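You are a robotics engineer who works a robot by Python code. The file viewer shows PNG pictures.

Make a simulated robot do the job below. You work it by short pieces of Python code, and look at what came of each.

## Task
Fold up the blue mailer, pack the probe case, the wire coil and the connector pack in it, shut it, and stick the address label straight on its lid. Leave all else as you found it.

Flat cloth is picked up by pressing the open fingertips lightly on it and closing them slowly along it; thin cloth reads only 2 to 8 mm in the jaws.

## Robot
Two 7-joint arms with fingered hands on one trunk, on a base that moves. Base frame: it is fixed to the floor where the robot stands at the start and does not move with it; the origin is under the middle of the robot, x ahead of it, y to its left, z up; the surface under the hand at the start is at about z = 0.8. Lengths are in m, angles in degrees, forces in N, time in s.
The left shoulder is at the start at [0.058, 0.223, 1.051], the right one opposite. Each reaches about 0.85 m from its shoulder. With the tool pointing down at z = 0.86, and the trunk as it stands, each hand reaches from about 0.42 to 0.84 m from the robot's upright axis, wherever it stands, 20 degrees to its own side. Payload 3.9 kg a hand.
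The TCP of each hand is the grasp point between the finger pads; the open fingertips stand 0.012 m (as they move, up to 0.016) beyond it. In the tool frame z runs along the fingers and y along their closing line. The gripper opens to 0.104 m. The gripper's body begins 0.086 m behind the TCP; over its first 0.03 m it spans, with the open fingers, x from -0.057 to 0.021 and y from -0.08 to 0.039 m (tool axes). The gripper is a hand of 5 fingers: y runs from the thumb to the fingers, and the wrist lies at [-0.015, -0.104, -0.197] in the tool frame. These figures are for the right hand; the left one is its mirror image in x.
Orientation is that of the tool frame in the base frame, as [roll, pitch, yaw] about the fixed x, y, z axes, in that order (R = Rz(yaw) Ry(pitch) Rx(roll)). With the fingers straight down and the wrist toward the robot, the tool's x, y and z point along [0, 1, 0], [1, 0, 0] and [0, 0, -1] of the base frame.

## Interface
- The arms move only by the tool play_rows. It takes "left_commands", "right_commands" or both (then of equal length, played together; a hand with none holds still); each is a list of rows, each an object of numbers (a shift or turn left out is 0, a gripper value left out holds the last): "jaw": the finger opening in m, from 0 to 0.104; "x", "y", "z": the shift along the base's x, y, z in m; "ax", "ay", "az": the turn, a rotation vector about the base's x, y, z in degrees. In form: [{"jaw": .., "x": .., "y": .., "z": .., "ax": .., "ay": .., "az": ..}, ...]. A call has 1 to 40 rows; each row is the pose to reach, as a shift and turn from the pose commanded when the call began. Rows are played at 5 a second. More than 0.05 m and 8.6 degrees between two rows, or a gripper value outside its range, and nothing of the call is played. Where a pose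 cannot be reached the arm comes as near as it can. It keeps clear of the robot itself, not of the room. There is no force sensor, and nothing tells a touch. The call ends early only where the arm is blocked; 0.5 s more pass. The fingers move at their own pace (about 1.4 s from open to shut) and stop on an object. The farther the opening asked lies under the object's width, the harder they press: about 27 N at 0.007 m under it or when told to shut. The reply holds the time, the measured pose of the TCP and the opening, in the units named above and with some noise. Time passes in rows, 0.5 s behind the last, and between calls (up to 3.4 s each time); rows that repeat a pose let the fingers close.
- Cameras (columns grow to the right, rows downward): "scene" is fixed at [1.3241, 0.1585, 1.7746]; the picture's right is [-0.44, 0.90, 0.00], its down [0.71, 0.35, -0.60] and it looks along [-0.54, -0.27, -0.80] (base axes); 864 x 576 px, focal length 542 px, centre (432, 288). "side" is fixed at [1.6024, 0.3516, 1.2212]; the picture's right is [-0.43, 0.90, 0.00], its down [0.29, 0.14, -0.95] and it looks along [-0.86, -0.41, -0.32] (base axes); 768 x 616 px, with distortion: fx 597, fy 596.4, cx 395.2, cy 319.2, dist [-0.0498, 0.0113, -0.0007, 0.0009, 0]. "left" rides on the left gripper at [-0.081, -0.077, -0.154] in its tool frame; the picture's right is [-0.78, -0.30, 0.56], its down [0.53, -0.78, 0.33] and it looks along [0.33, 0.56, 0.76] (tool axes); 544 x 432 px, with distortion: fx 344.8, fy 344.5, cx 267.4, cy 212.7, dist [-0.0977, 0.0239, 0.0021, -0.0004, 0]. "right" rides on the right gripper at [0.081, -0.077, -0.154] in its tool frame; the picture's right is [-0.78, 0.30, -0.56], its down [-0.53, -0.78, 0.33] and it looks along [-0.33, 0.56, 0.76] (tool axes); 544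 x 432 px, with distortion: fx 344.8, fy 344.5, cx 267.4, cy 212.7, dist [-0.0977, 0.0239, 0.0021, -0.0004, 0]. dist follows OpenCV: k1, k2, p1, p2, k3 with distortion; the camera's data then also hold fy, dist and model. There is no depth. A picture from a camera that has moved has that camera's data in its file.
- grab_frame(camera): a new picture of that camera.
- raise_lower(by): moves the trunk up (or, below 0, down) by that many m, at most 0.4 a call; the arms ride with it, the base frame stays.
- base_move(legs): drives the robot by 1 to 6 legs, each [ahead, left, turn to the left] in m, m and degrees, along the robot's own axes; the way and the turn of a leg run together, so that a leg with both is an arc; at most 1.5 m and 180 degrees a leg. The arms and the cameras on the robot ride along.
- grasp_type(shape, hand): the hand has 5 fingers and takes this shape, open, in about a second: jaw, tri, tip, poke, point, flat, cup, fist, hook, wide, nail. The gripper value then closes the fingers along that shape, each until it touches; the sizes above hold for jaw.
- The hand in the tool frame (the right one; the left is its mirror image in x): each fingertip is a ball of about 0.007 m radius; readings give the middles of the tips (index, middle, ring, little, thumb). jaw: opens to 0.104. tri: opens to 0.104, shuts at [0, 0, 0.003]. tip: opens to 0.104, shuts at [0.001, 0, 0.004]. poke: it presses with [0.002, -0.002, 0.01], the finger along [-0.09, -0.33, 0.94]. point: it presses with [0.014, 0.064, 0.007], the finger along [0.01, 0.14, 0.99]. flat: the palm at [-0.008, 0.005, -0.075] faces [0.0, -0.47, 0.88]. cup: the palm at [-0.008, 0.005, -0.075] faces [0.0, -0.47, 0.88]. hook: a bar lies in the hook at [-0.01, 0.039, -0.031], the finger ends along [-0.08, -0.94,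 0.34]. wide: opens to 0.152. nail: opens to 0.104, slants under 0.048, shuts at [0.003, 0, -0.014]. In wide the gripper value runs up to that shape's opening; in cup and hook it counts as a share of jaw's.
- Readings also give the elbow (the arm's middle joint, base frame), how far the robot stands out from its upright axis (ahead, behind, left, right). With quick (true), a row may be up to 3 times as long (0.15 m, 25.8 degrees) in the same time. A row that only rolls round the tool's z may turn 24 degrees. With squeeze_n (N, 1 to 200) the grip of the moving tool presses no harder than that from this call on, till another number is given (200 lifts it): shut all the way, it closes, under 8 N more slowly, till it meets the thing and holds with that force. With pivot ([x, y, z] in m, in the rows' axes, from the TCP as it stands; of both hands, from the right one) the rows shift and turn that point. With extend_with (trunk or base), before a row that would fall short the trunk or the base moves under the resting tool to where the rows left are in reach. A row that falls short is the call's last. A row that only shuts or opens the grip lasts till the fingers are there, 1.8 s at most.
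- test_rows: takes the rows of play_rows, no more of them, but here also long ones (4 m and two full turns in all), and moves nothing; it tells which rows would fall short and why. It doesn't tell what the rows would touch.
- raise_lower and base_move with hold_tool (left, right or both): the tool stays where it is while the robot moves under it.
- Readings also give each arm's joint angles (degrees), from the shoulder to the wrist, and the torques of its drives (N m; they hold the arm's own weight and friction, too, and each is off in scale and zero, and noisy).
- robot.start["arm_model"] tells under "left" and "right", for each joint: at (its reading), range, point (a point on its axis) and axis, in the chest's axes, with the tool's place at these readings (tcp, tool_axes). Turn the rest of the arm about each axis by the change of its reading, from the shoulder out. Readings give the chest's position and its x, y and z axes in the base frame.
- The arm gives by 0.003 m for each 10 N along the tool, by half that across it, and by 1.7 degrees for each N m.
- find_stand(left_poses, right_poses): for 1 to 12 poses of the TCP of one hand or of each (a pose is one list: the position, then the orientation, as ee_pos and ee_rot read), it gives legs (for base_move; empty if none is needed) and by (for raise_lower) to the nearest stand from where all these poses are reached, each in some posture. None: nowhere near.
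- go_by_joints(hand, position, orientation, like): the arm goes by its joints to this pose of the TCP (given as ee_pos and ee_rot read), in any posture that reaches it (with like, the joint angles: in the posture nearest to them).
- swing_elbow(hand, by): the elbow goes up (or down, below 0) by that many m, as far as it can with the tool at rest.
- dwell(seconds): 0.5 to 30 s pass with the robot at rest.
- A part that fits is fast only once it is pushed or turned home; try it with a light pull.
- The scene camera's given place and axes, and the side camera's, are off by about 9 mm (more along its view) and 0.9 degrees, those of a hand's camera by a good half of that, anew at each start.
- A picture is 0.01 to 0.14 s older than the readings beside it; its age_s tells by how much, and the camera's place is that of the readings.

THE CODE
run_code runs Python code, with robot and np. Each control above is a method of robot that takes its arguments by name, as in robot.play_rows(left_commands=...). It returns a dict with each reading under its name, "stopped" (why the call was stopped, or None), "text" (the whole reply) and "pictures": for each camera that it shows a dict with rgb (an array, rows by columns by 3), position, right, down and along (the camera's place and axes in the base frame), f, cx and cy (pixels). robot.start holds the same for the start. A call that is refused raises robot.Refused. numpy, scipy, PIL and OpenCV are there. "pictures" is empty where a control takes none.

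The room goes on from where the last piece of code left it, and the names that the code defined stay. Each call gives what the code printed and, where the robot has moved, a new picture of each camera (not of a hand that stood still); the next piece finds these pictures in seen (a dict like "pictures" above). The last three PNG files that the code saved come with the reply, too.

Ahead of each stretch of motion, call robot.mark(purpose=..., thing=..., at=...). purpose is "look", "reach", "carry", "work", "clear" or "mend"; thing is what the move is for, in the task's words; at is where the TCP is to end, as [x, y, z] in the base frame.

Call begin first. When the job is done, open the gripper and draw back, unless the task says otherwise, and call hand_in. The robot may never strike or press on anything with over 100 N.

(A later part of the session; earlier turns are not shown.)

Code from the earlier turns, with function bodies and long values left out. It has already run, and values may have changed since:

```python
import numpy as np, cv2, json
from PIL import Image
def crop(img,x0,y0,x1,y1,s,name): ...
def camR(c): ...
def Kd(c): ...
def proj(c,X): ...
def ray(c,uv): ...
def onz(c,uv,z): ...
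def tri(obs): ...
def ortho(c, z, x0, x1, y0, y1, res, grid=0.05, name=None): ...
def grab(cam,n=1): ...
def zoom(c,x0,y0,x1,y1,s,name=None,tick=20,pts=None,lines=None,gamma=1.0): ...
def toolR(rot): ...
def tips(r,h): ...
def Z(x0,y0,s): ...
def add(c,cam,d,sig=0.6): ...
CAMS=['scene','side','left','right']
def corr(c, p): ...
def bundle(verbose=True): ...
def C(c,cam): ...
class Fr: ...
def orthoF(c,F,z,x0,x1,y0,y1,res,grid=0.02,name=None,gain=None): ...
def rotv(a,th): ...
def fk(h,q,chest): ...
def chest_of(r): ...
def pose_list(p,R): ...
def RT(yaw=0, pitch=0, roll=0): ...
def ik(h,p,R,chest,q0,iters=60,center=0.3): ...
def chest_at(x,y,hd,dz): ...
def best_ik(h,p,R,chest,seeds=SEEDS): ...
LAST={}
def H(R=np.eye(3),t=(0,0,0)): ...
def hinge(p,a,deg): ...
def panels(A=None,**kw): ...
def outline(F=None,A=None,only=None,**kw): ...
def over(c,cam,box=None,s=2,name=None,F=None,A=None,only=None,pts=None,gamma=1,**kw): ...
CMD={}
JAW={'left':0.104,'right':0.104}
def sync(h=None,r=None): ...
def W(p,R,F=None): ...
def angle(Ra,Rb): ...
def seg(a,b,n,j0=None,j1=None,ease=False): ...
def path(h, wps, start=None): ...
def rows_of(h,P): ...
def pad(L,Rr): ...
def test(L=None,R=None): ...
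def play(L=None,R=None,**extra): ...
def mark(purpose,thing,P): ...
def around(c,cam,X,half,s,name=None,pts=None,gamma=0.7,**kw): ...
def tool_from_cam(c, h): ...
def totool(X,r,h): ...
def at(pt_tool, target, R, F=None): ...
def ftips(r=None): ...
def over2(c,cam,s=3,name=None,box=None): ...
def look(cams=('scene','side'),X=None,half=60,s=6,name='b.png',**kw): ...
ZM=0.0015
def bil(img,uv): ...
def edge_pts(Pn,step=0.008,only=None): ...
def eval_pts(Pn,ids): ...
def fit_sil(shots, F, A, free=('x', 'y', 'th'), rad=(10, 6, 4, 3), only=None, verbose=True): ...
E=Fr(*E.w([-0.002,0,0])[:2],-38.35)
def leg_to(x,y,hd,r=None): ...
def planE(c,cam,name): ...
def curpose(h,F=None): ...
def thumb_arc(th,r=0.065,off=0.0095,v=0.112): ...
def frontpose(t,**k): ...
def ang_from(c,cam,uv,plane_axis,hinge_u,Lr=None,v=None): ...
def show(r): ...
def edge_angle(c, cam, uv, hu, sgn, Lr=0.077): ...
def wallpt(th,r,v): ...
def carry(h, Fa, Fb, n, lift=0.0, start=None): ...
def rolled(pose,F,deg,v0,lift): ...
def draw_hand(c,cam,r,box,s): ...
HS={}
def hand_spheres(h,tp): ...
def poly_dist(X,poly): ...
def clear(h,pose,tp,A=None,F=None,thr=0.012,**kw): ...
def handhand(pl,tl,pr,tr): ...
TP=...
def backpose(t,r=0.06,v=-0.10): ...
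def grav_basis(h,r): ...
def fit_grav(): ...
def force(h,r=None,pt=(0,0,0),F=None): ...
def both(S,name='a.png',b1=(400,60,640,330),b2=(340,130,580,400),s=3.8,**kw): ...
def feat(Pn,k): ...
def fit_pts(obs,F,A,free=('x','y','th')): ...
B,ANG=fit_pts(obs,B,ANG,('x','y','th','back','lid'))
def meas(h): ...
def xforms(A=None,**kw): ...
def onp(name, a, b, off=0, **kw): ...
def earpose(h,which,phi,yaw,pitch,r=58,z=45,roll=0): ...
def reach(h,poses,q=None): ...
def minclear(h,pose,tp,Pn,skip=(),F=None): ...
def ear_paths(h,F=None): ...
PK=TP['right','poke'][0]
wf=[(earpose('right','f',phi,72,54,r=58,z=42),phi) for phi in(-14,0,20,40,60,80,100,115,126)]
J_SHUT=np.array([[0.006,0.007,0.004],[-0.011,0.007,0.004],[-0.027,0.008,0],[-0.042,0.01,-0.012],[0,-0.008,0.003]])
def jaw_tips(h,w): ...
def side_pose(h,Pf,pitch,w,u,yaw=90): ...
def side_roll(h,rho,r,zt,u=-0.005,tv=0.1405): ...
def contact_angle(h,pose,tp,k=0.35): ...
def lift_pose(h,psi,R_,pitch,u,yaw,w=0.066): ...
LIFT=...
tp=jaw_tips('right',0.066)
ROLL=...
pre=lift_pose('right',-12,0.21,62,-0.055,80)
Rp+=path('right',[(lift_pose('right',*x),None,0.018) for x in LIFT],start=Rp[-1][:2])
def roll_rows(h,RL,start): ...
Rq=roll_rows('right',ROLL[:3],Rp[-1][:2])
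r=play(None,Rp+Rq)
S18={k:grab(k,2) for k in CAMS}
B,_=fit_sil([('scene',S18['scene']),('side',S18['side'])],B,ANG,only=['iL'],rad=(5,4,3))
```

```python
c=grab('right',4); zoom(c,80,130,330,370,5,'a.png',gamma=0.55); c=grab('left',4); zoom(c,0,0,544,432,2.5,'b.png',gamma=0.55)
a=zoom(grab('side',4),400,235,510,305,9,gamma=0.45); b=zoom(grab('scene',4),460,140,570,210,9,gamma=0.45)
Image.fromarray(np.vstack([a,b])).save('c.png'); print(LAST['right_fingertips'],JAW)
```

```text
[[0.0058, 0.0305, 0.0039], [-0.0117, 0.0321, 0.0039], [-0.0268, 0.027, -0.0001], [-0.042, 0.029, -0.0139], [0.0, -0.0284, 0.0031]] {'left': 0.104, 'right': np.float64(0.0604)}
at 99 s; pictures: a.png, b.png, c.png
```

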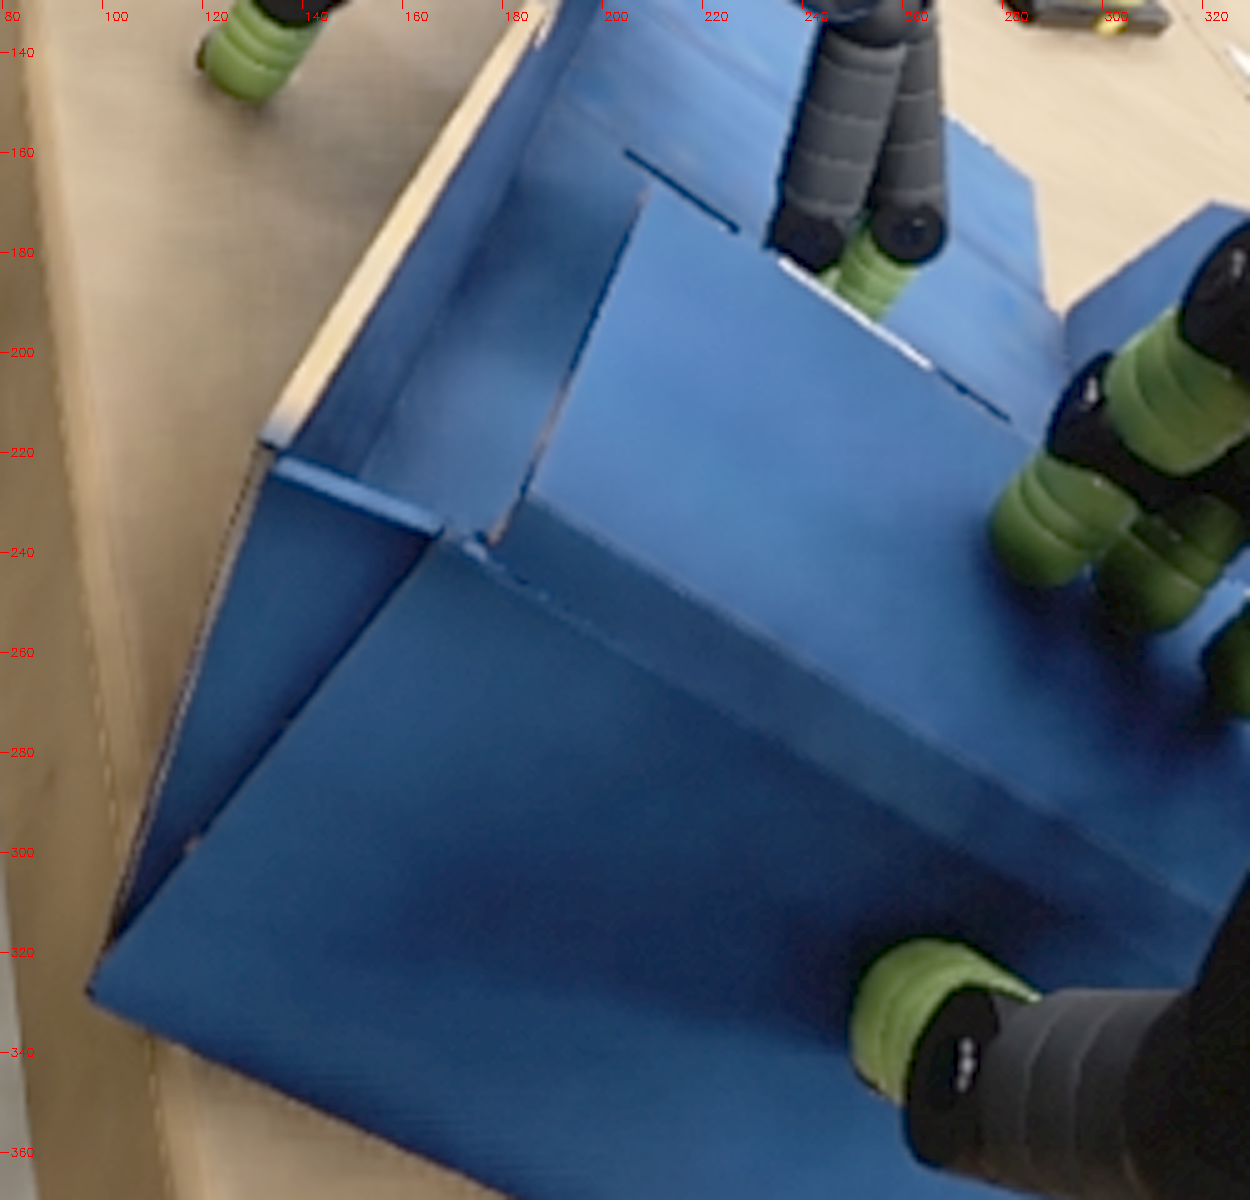

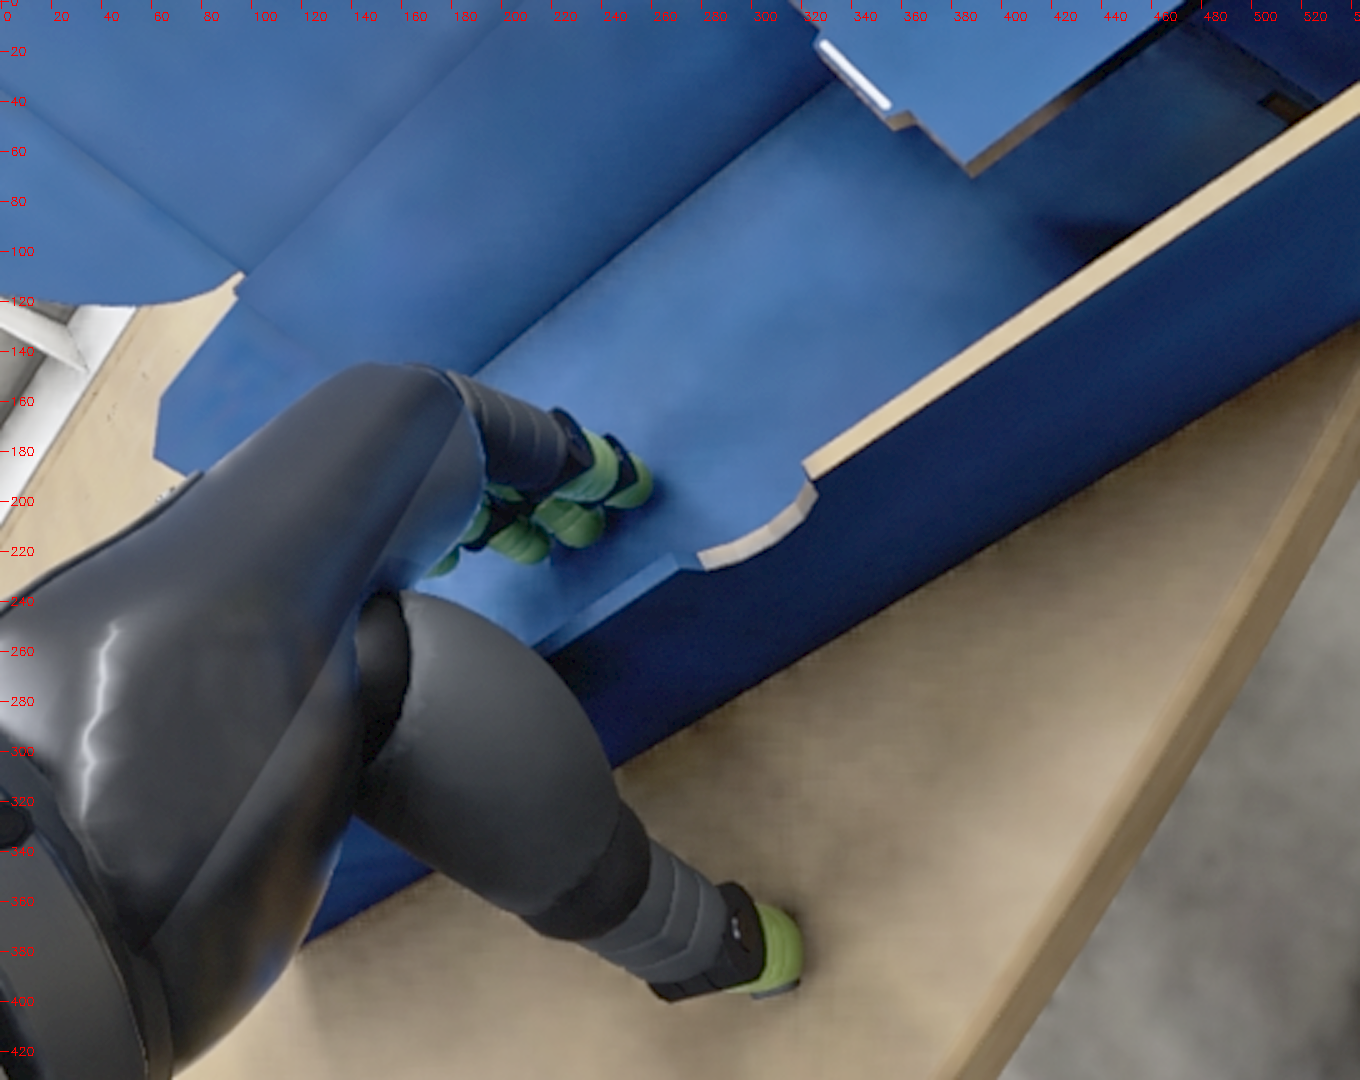

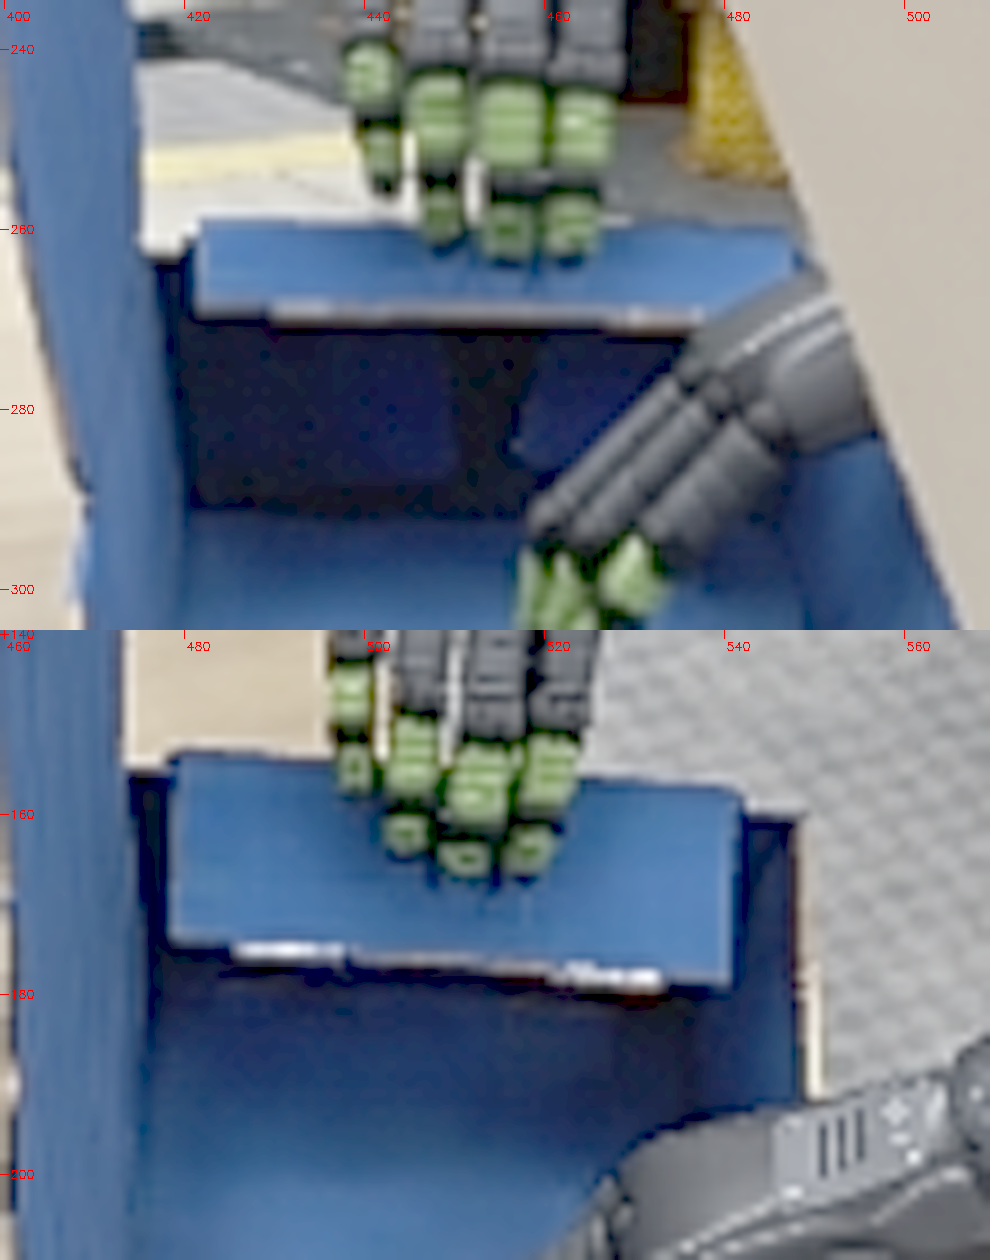

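```python
CMD['right']=(CMD['right'][0]+B.R@[0.002,0.001,0.001],CMD['right'][1])
roll_rows.w=0.0604
ROLL2=[(100,46,0.06),(112,46,0.057),(126,46,0.052),(140,46,0.046)]
Rq=roll_rows('right',ROLL2,CMD['right']); print([(np.round(B.l(p)*1000),j) for p,R_,j in Rq])
Lp=[(CMD['left'][0]+[0,0,0.003],CMD['left'][1],None)]
mark('work','blue mailer right side flap',Rq)
r=play(Lp,Rq); ftips(); print(force('right',pt=[0,0.02,0]),force('left',pt=[0.003,0.03,0.01]))
S19={k:grab(k,2) for k in CAMS}
ANG['rR']=140; ANG['front']=84; ANG['back']=85
B,_=fit_sil([('scene',S19['scene']),('side',S19['side'])],B,ANG,only=['iL'],rad=(5,4,3)); print('in E',E.l(B.o),B.th-E.th)
both(S19); zoom(S19['right'],0,0,400,432,3,'b.png',gamma=0.55);
```

```text
[(array([ -16., -112.,   77.]), np.float64(0.0495)), (array([ -16., -111.,   75.]), None), (array([ -16., -111.,   72.]), None), (array([ -16., -111.,   69.]), None), (array([ -16., -111.,   65.]), np.float64(0.0422)), (array([ -16., -112.,   61.]), None), (array([ -16., -113.,   57.]), np.float64(0.0359)), (array([ -16., -115.,   52.]), None)]
t 101.0 stopped None
  left B [-77.1  49.2  12.5] rot [177.2, 0.1, 20.3] w 0.1071 wide q [26.7, 50.3, -55.4, 121.5, 25.0, -56.3, 36.2] tq [5.94, 5.94, 3.79, 1.34, 0.04, -0.04, -0.31]
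  right B [ -15.8 -110.5   74.4] rot [169.9, 0.2, 110.9] w 0.0479 jaw q [22.4, 28.6, -39.3, 121.7, 45.0, -67.9, -9.2] tq [-4.7, 14.47, -4.25, -14.09, -2.87, -6.72, -0.54]
    left off cmd (B, mm) [-0.1 -0.6  5.5] deg 0.2
    right off cmd (B, mm) [ 0.3  4.2 21.9] deg 3.9
  left tips B: ix [-18.8  42.3  12.3] mid [-17.5  58.6  11.4] th [-133.9   52.3    7.9] tool ix/th [-0.0058, 0.0583, 0.0031] [0.0019, -0.057, 0.0018]
  right tips B: ix [-22.8 -79.4  76.7] mid [ -5.3 -77.7  78.4] th [ -17.5 -139.6   66.4] tool ix/th [0.0072, 0.031, 0.0032] [0.0014, -0.0301, 0.0028]
(array([  7.6,  -0.5, -51.2]), 3.1) (array([  3.8,  -1. , -10.7]), 1.2)
fit {'x': np.float64(0.3835), 'y': np.float64(-0.0928), 'th': np.float64(-68.5545)} n 67 med 0.28
in E [0.12622183 0.04147407 0.        ] -30.204493642102456
at 101 s; pictures: scene, right, side, a.png, b.png
```

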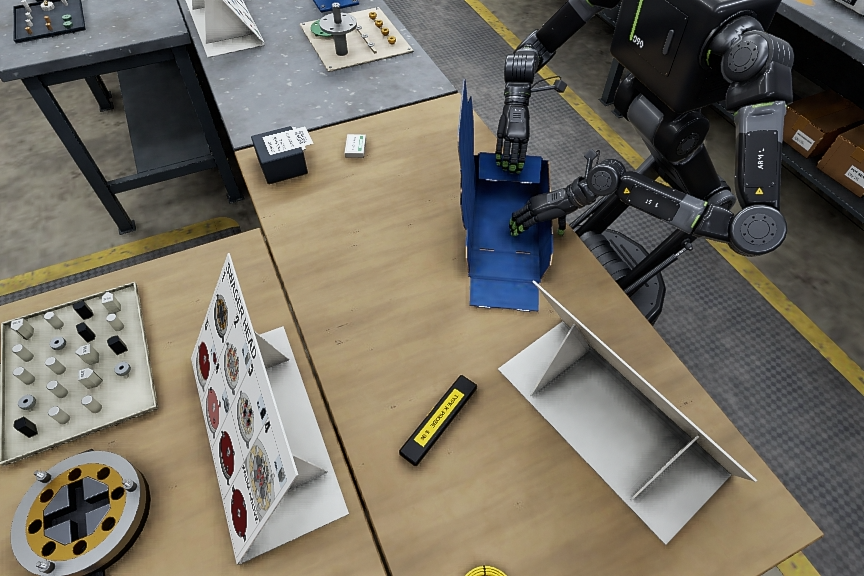

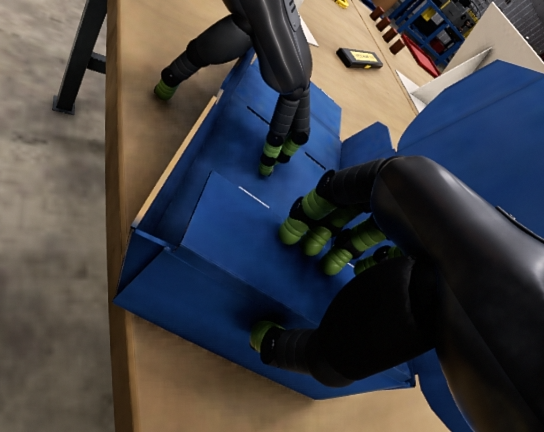

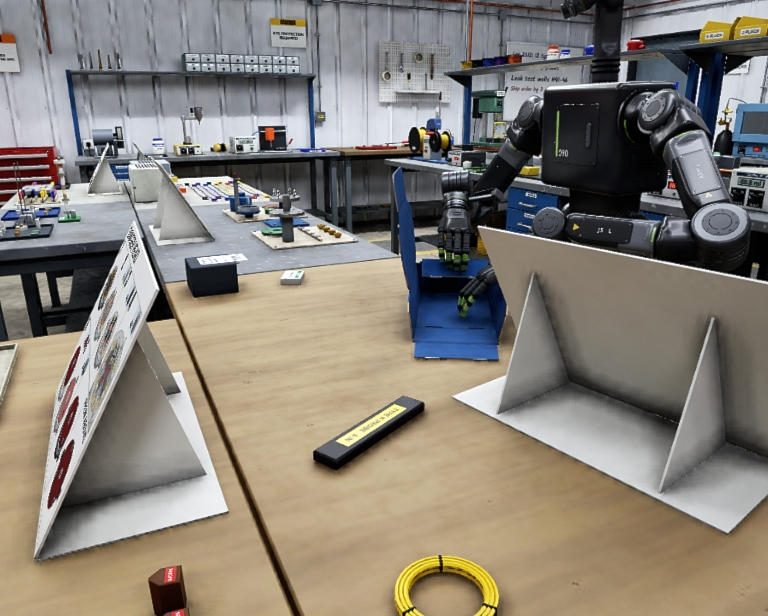

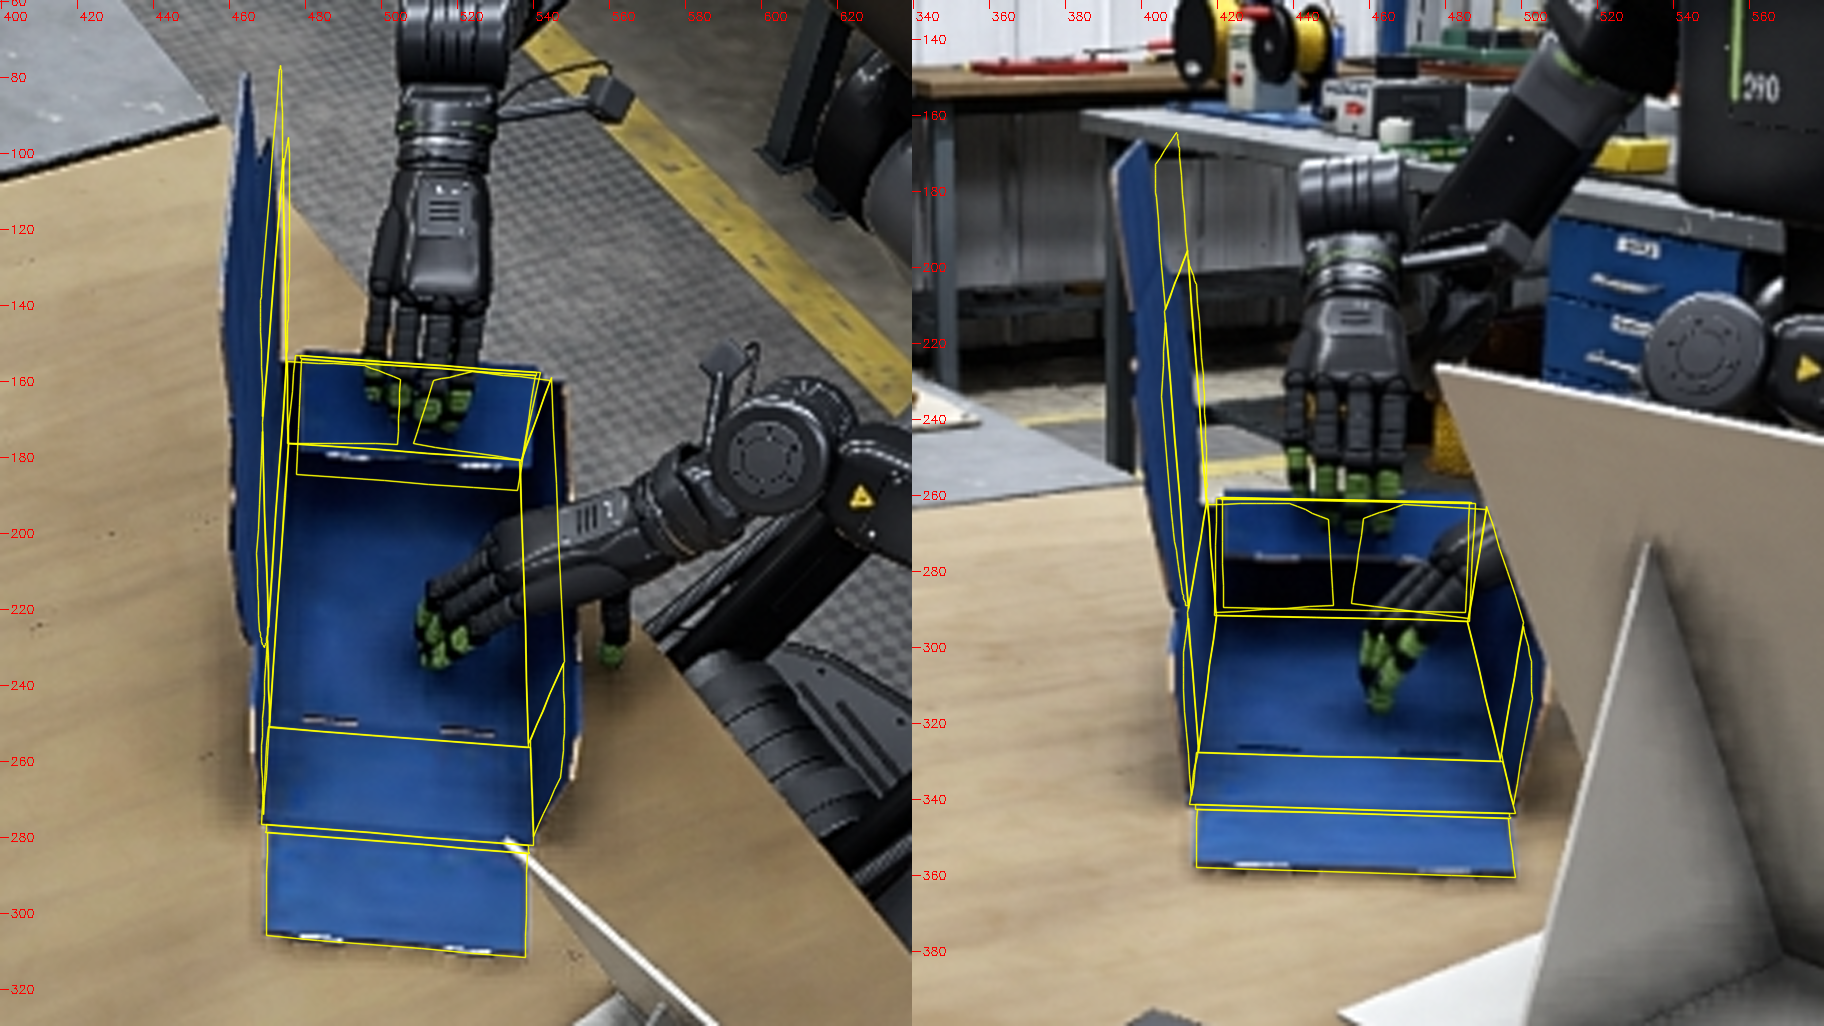

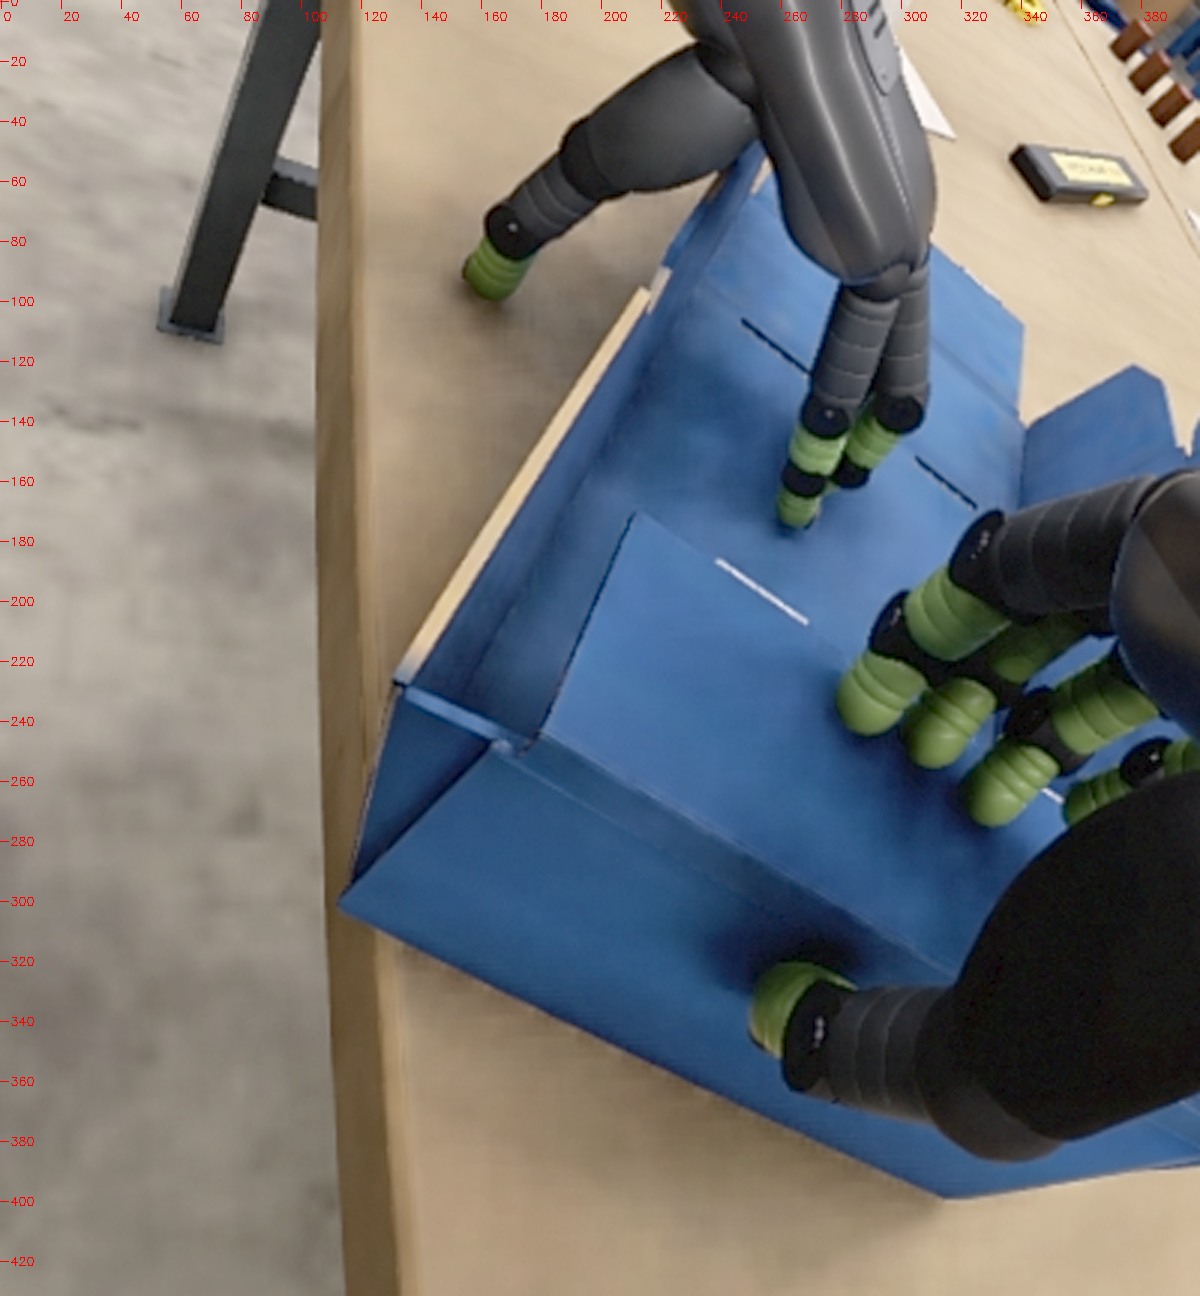

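```python
import inspect
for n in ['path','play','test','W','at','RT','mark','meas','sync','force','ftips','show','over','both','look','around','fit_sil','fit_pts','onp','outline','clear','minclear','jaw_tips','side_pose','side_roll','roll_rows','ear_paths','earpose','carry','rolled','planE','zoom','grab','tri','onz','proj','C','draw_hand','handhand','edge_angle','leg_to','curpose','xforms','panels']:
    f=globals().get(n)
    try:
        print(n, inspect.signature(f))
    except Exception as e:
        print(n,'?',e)
print(ANG)
print(CMD)
print(JAW)
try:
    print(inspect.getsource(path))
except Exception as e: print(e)
print(LAST.keys())
```

```text
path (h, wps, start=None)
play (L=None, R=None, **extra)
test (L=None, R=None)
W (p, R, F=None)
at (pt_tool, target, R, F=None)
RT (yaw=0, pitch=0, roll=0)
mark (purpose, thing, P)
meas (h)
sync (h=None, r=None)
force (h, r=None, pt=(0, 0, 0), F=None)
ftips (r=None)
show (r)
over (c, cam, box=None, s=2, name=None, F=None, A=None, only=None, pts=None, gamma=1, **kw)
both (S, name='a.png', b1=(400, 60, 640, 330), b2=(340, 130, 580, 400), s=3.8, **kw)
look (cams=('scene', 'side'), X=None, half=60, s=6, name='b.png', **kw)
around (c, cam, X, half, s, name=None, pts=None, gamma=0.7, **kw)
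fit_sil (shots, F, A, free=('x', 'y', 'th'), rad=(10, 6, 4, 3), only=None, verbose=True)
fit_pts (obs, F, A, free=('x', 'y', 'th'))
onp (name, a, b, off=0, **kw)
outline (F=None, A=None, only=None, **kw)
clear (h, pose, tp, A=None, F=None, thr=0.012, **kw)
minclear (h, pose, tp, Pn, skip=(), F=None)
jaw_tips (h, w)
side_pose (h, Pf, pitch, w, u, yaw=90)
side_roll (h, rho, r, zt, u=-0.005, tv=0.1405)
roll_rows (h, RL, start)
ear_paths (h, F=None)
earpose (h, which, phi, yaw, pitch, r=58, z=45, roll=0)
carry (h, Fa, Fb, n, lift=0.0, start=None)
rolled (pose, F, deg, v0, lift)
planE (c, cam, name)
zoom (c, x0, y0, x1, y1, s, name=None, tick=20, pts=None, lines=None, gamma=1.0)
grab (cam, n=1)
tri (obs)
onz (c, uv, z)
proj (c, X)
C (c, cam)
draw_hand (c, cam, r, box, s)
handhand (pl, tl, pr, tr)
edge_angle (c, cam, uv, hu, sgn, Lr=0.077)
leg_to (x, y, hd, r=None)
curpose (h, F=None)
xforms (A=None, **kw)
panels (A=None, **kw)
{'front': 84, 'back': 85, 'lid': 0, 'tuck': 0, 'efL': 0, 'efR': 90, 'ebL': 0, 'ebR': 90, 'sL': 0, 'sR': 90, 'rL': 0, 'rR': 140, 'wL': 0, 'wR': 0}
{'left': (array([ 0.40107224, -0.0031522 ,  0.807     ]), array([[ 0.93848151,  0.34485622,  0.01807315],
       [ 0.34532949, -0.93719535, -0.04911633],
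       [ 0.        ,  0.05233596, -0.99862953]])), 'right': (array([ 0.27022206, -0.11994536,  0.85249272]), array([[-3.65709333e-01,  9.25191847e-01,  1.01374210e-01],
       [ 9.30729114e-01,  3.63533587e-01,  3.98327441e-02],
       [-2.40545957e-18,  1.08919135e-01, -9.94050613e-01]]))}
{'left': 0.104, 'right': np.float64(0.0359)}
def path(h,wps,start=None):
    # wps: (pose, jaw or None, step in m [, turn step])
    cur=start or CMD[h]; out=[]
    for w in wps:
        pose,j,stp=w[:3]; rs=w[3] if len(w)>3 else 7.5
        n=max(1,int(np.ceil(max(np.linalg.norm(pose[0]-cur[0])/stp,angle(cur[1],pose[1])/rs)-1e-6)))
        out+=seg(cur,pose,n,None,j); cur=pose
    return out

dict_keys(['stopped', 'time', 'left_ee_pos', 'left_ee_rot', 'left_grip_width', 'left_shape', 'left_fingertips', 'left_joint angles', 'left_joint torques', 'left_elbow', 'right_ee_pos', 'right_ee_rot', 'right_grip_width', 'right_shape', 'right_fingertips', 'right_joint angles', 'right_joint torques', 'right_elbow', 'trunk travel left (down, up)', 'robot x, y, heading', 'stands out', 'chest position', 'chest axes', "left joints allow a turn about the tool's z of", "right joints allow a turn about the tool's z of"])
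at 101 s; pictures: none, as the robot has not moved
```

```python
S={cam:grab(cam,3) for cam in ['scene','side','left','right']}
Image.fromarray(cv2.resize(S['right']['rgb'],None,fx=2,fy=2,interpolation=cv2.INTER_CUBIC)).save('a.png')
Image.fromarray(cv2.resize(S['left']['rgb'],None,fx=2,fy=2,interpolation=cv2.INTER_CUBIC)).save('b.png')
X=B.w([0,-0.1,0.06])
ims=[]
for cam in['scene','side']:
    c=C(S[cam],cam); p=proj(c,X); ims.append(zoom(c,p[0]-70,p[1]-70,p[0]+70,p[1]+70,6,gamma=0.7))
Image.fromarray(np.hstack(ims)).save('c.png')
print(force('right',S['right']['reading']), force('left',S['right']['reading']))
```

```text
Traceback (most recent call last):
  File "code56", line 9, in <module>
    print(force('right',S['right']['reading']), force('left',S['right']['reading']))
          ~~~~~^^^^^^^^^^^^^^^^^^^^^^^^^^^^^^^
  File "code39", line 25, in force
    r=r or LAST; G,pts,axs,p,R=grav_basis(h,r); k=0 if h=='left' else 1
                               ~~~~~~~~~~^^^^^
  File "code39", line 4, in grav_basis
    p,R,pts,axs=fk(h,r[h+'_joint angles'],chest_of(r)); g=np.array([0,0,-9.81]); cols=[]
                     ~^^^^^^^^^^^^^^^^^^^
KeyError: 'right_joint angles'
at 101 s; pictures: a.png, b.png, c.png
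```

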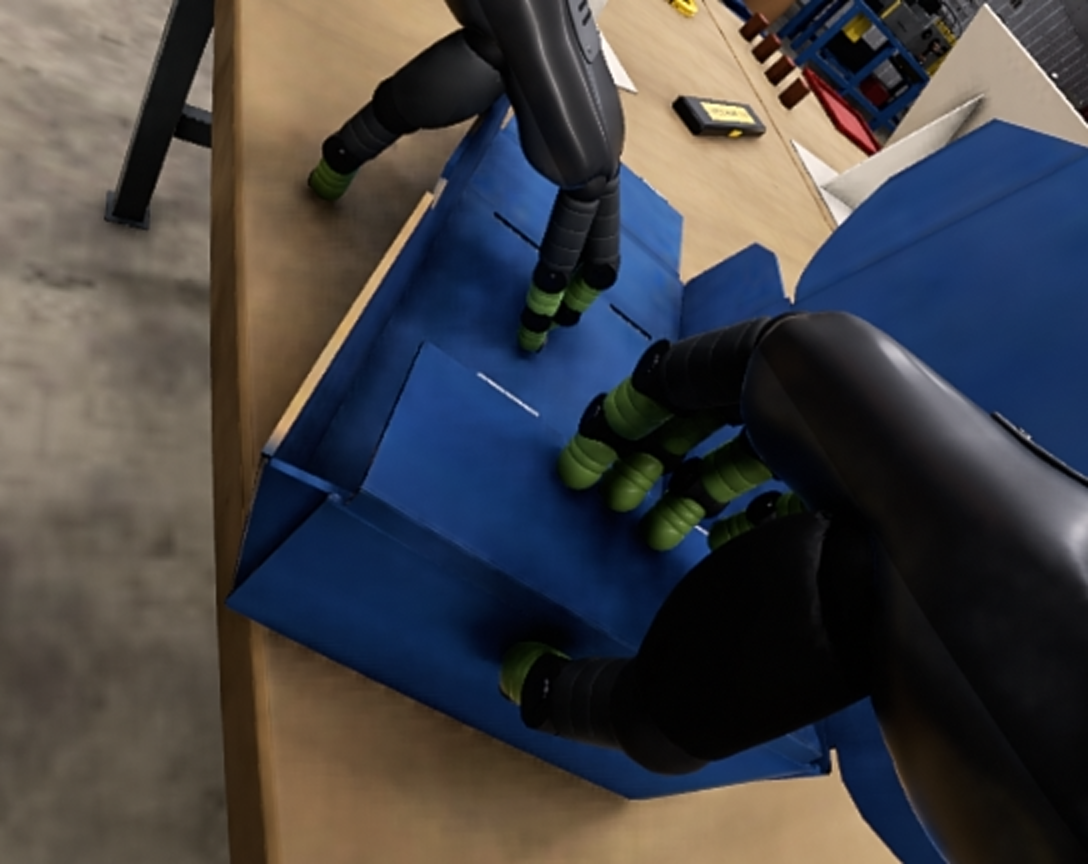

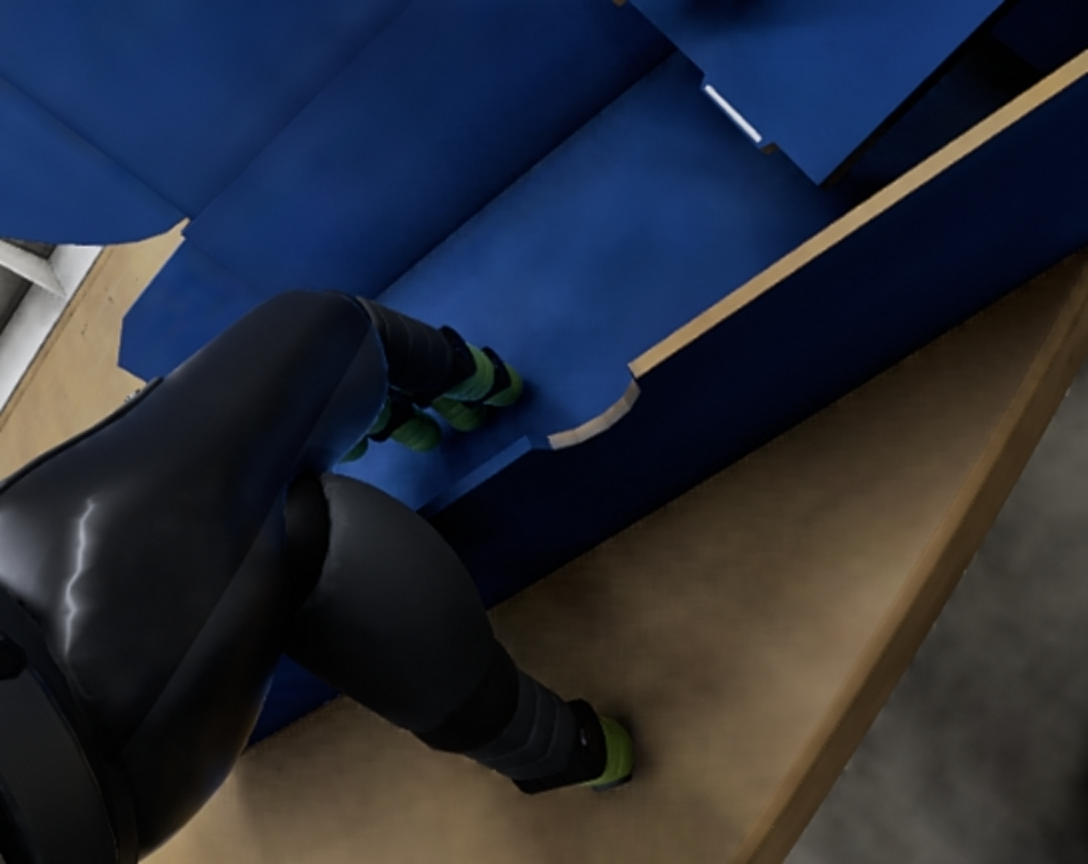

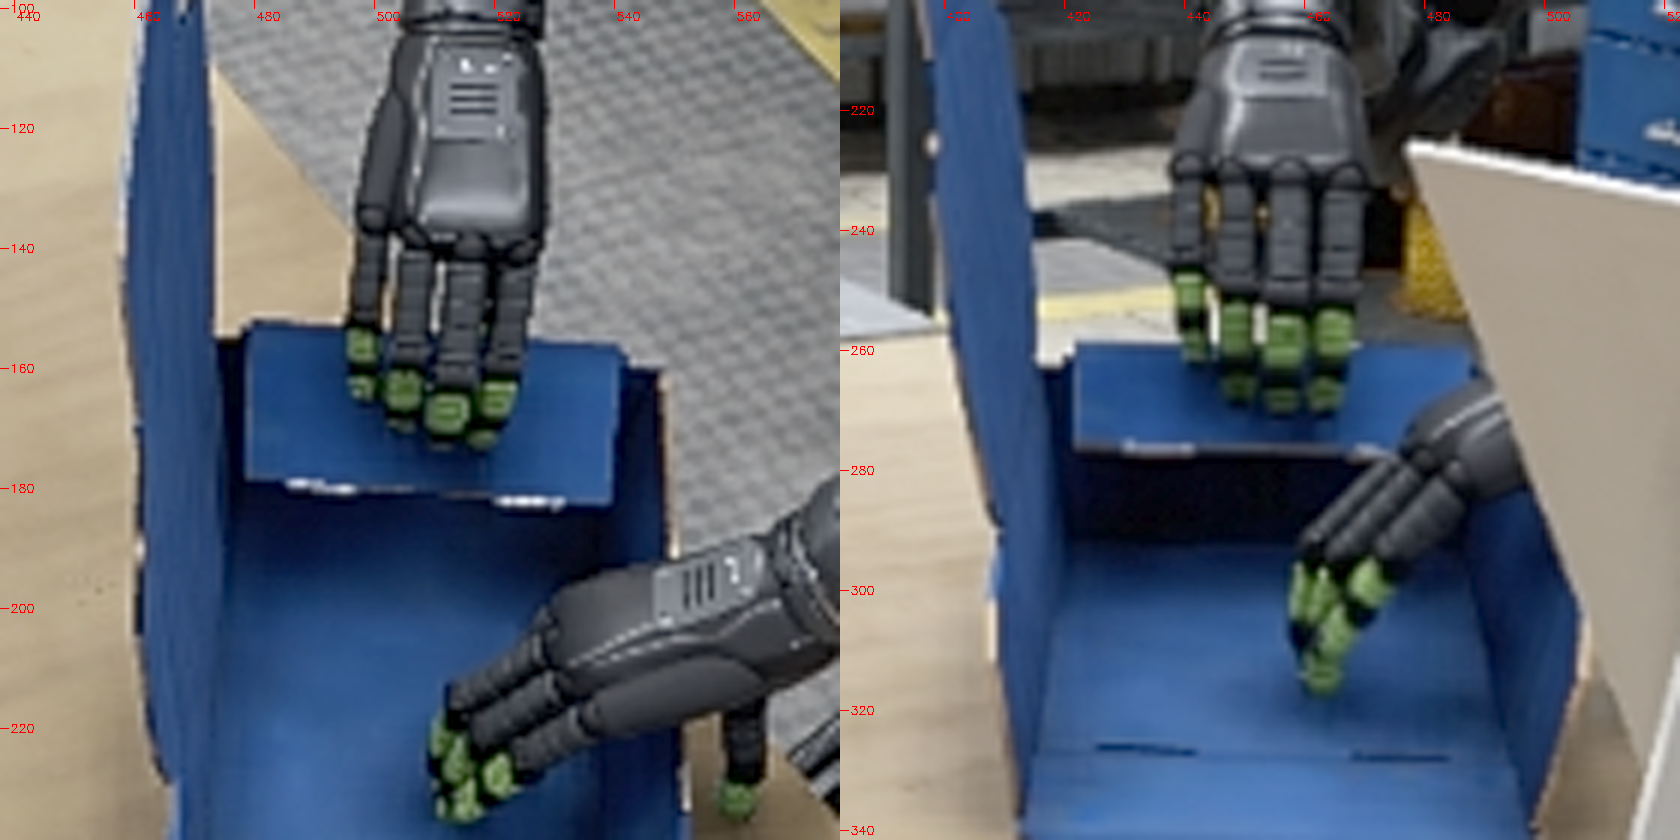

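```python
print(force('right'), force('left'))
for pt in [(0,0.03,0),(0,-0.03,0),(0,0,0)]: print(pt, force('right',pt=pt))
ANG.update(front=77,back=82,rR=107)
shots=[(k,S[k]) for k in ['scene','side','right','left']]
F2,A2=fit_sil(shots,B,ANG,free=('x','y','th','front','back','lid'),only=['front','back','lid','tuck','wL','wR','sL','iL','efL','ebL','base'],rad=(6,4,3))
print(E.l(F2.o),F2.th-E.th)
over(S['right'],'right',None,2,'a.png',F=F2,A=A2,gamma=0.6)
over(S['left'],'left',None,2,'b.png',F=F2,A=A2,gamma=0.5)
both(S,'c.png',b1=(420,60,640,330),b2=(350,130,580,400),F=F2,A=A2,gamma=0.6)
```

```text
(array([  7.1,  -4.8, -52.3]), 4.4) (array([  2.6,  -0.9, -10.8]), 1.2)
(0, 0.03, 0) (array([  7.7,   1.5, -50.6]), 2.7)
(0, -0.03, 0) (array([  5.7, -11.8, -53.3]), 6.7)
(0, 0, 0) (array([  7.1,  -4.8, -52.3]), 4.4)
fit {'x': np.float64(0.3819), 'y': np.float64(-0.0915), 'th': np.float64(-69.0984), 'front': np.float64(80.0432), 'back': np.float64(79.9508), 'lid': np.float64(1.372)} n 456 med 0.55
[0.12421277 0.04144496 0.        ] -30.748390026653517
at 101 s; pictures: a.png, b.png, c.png
```

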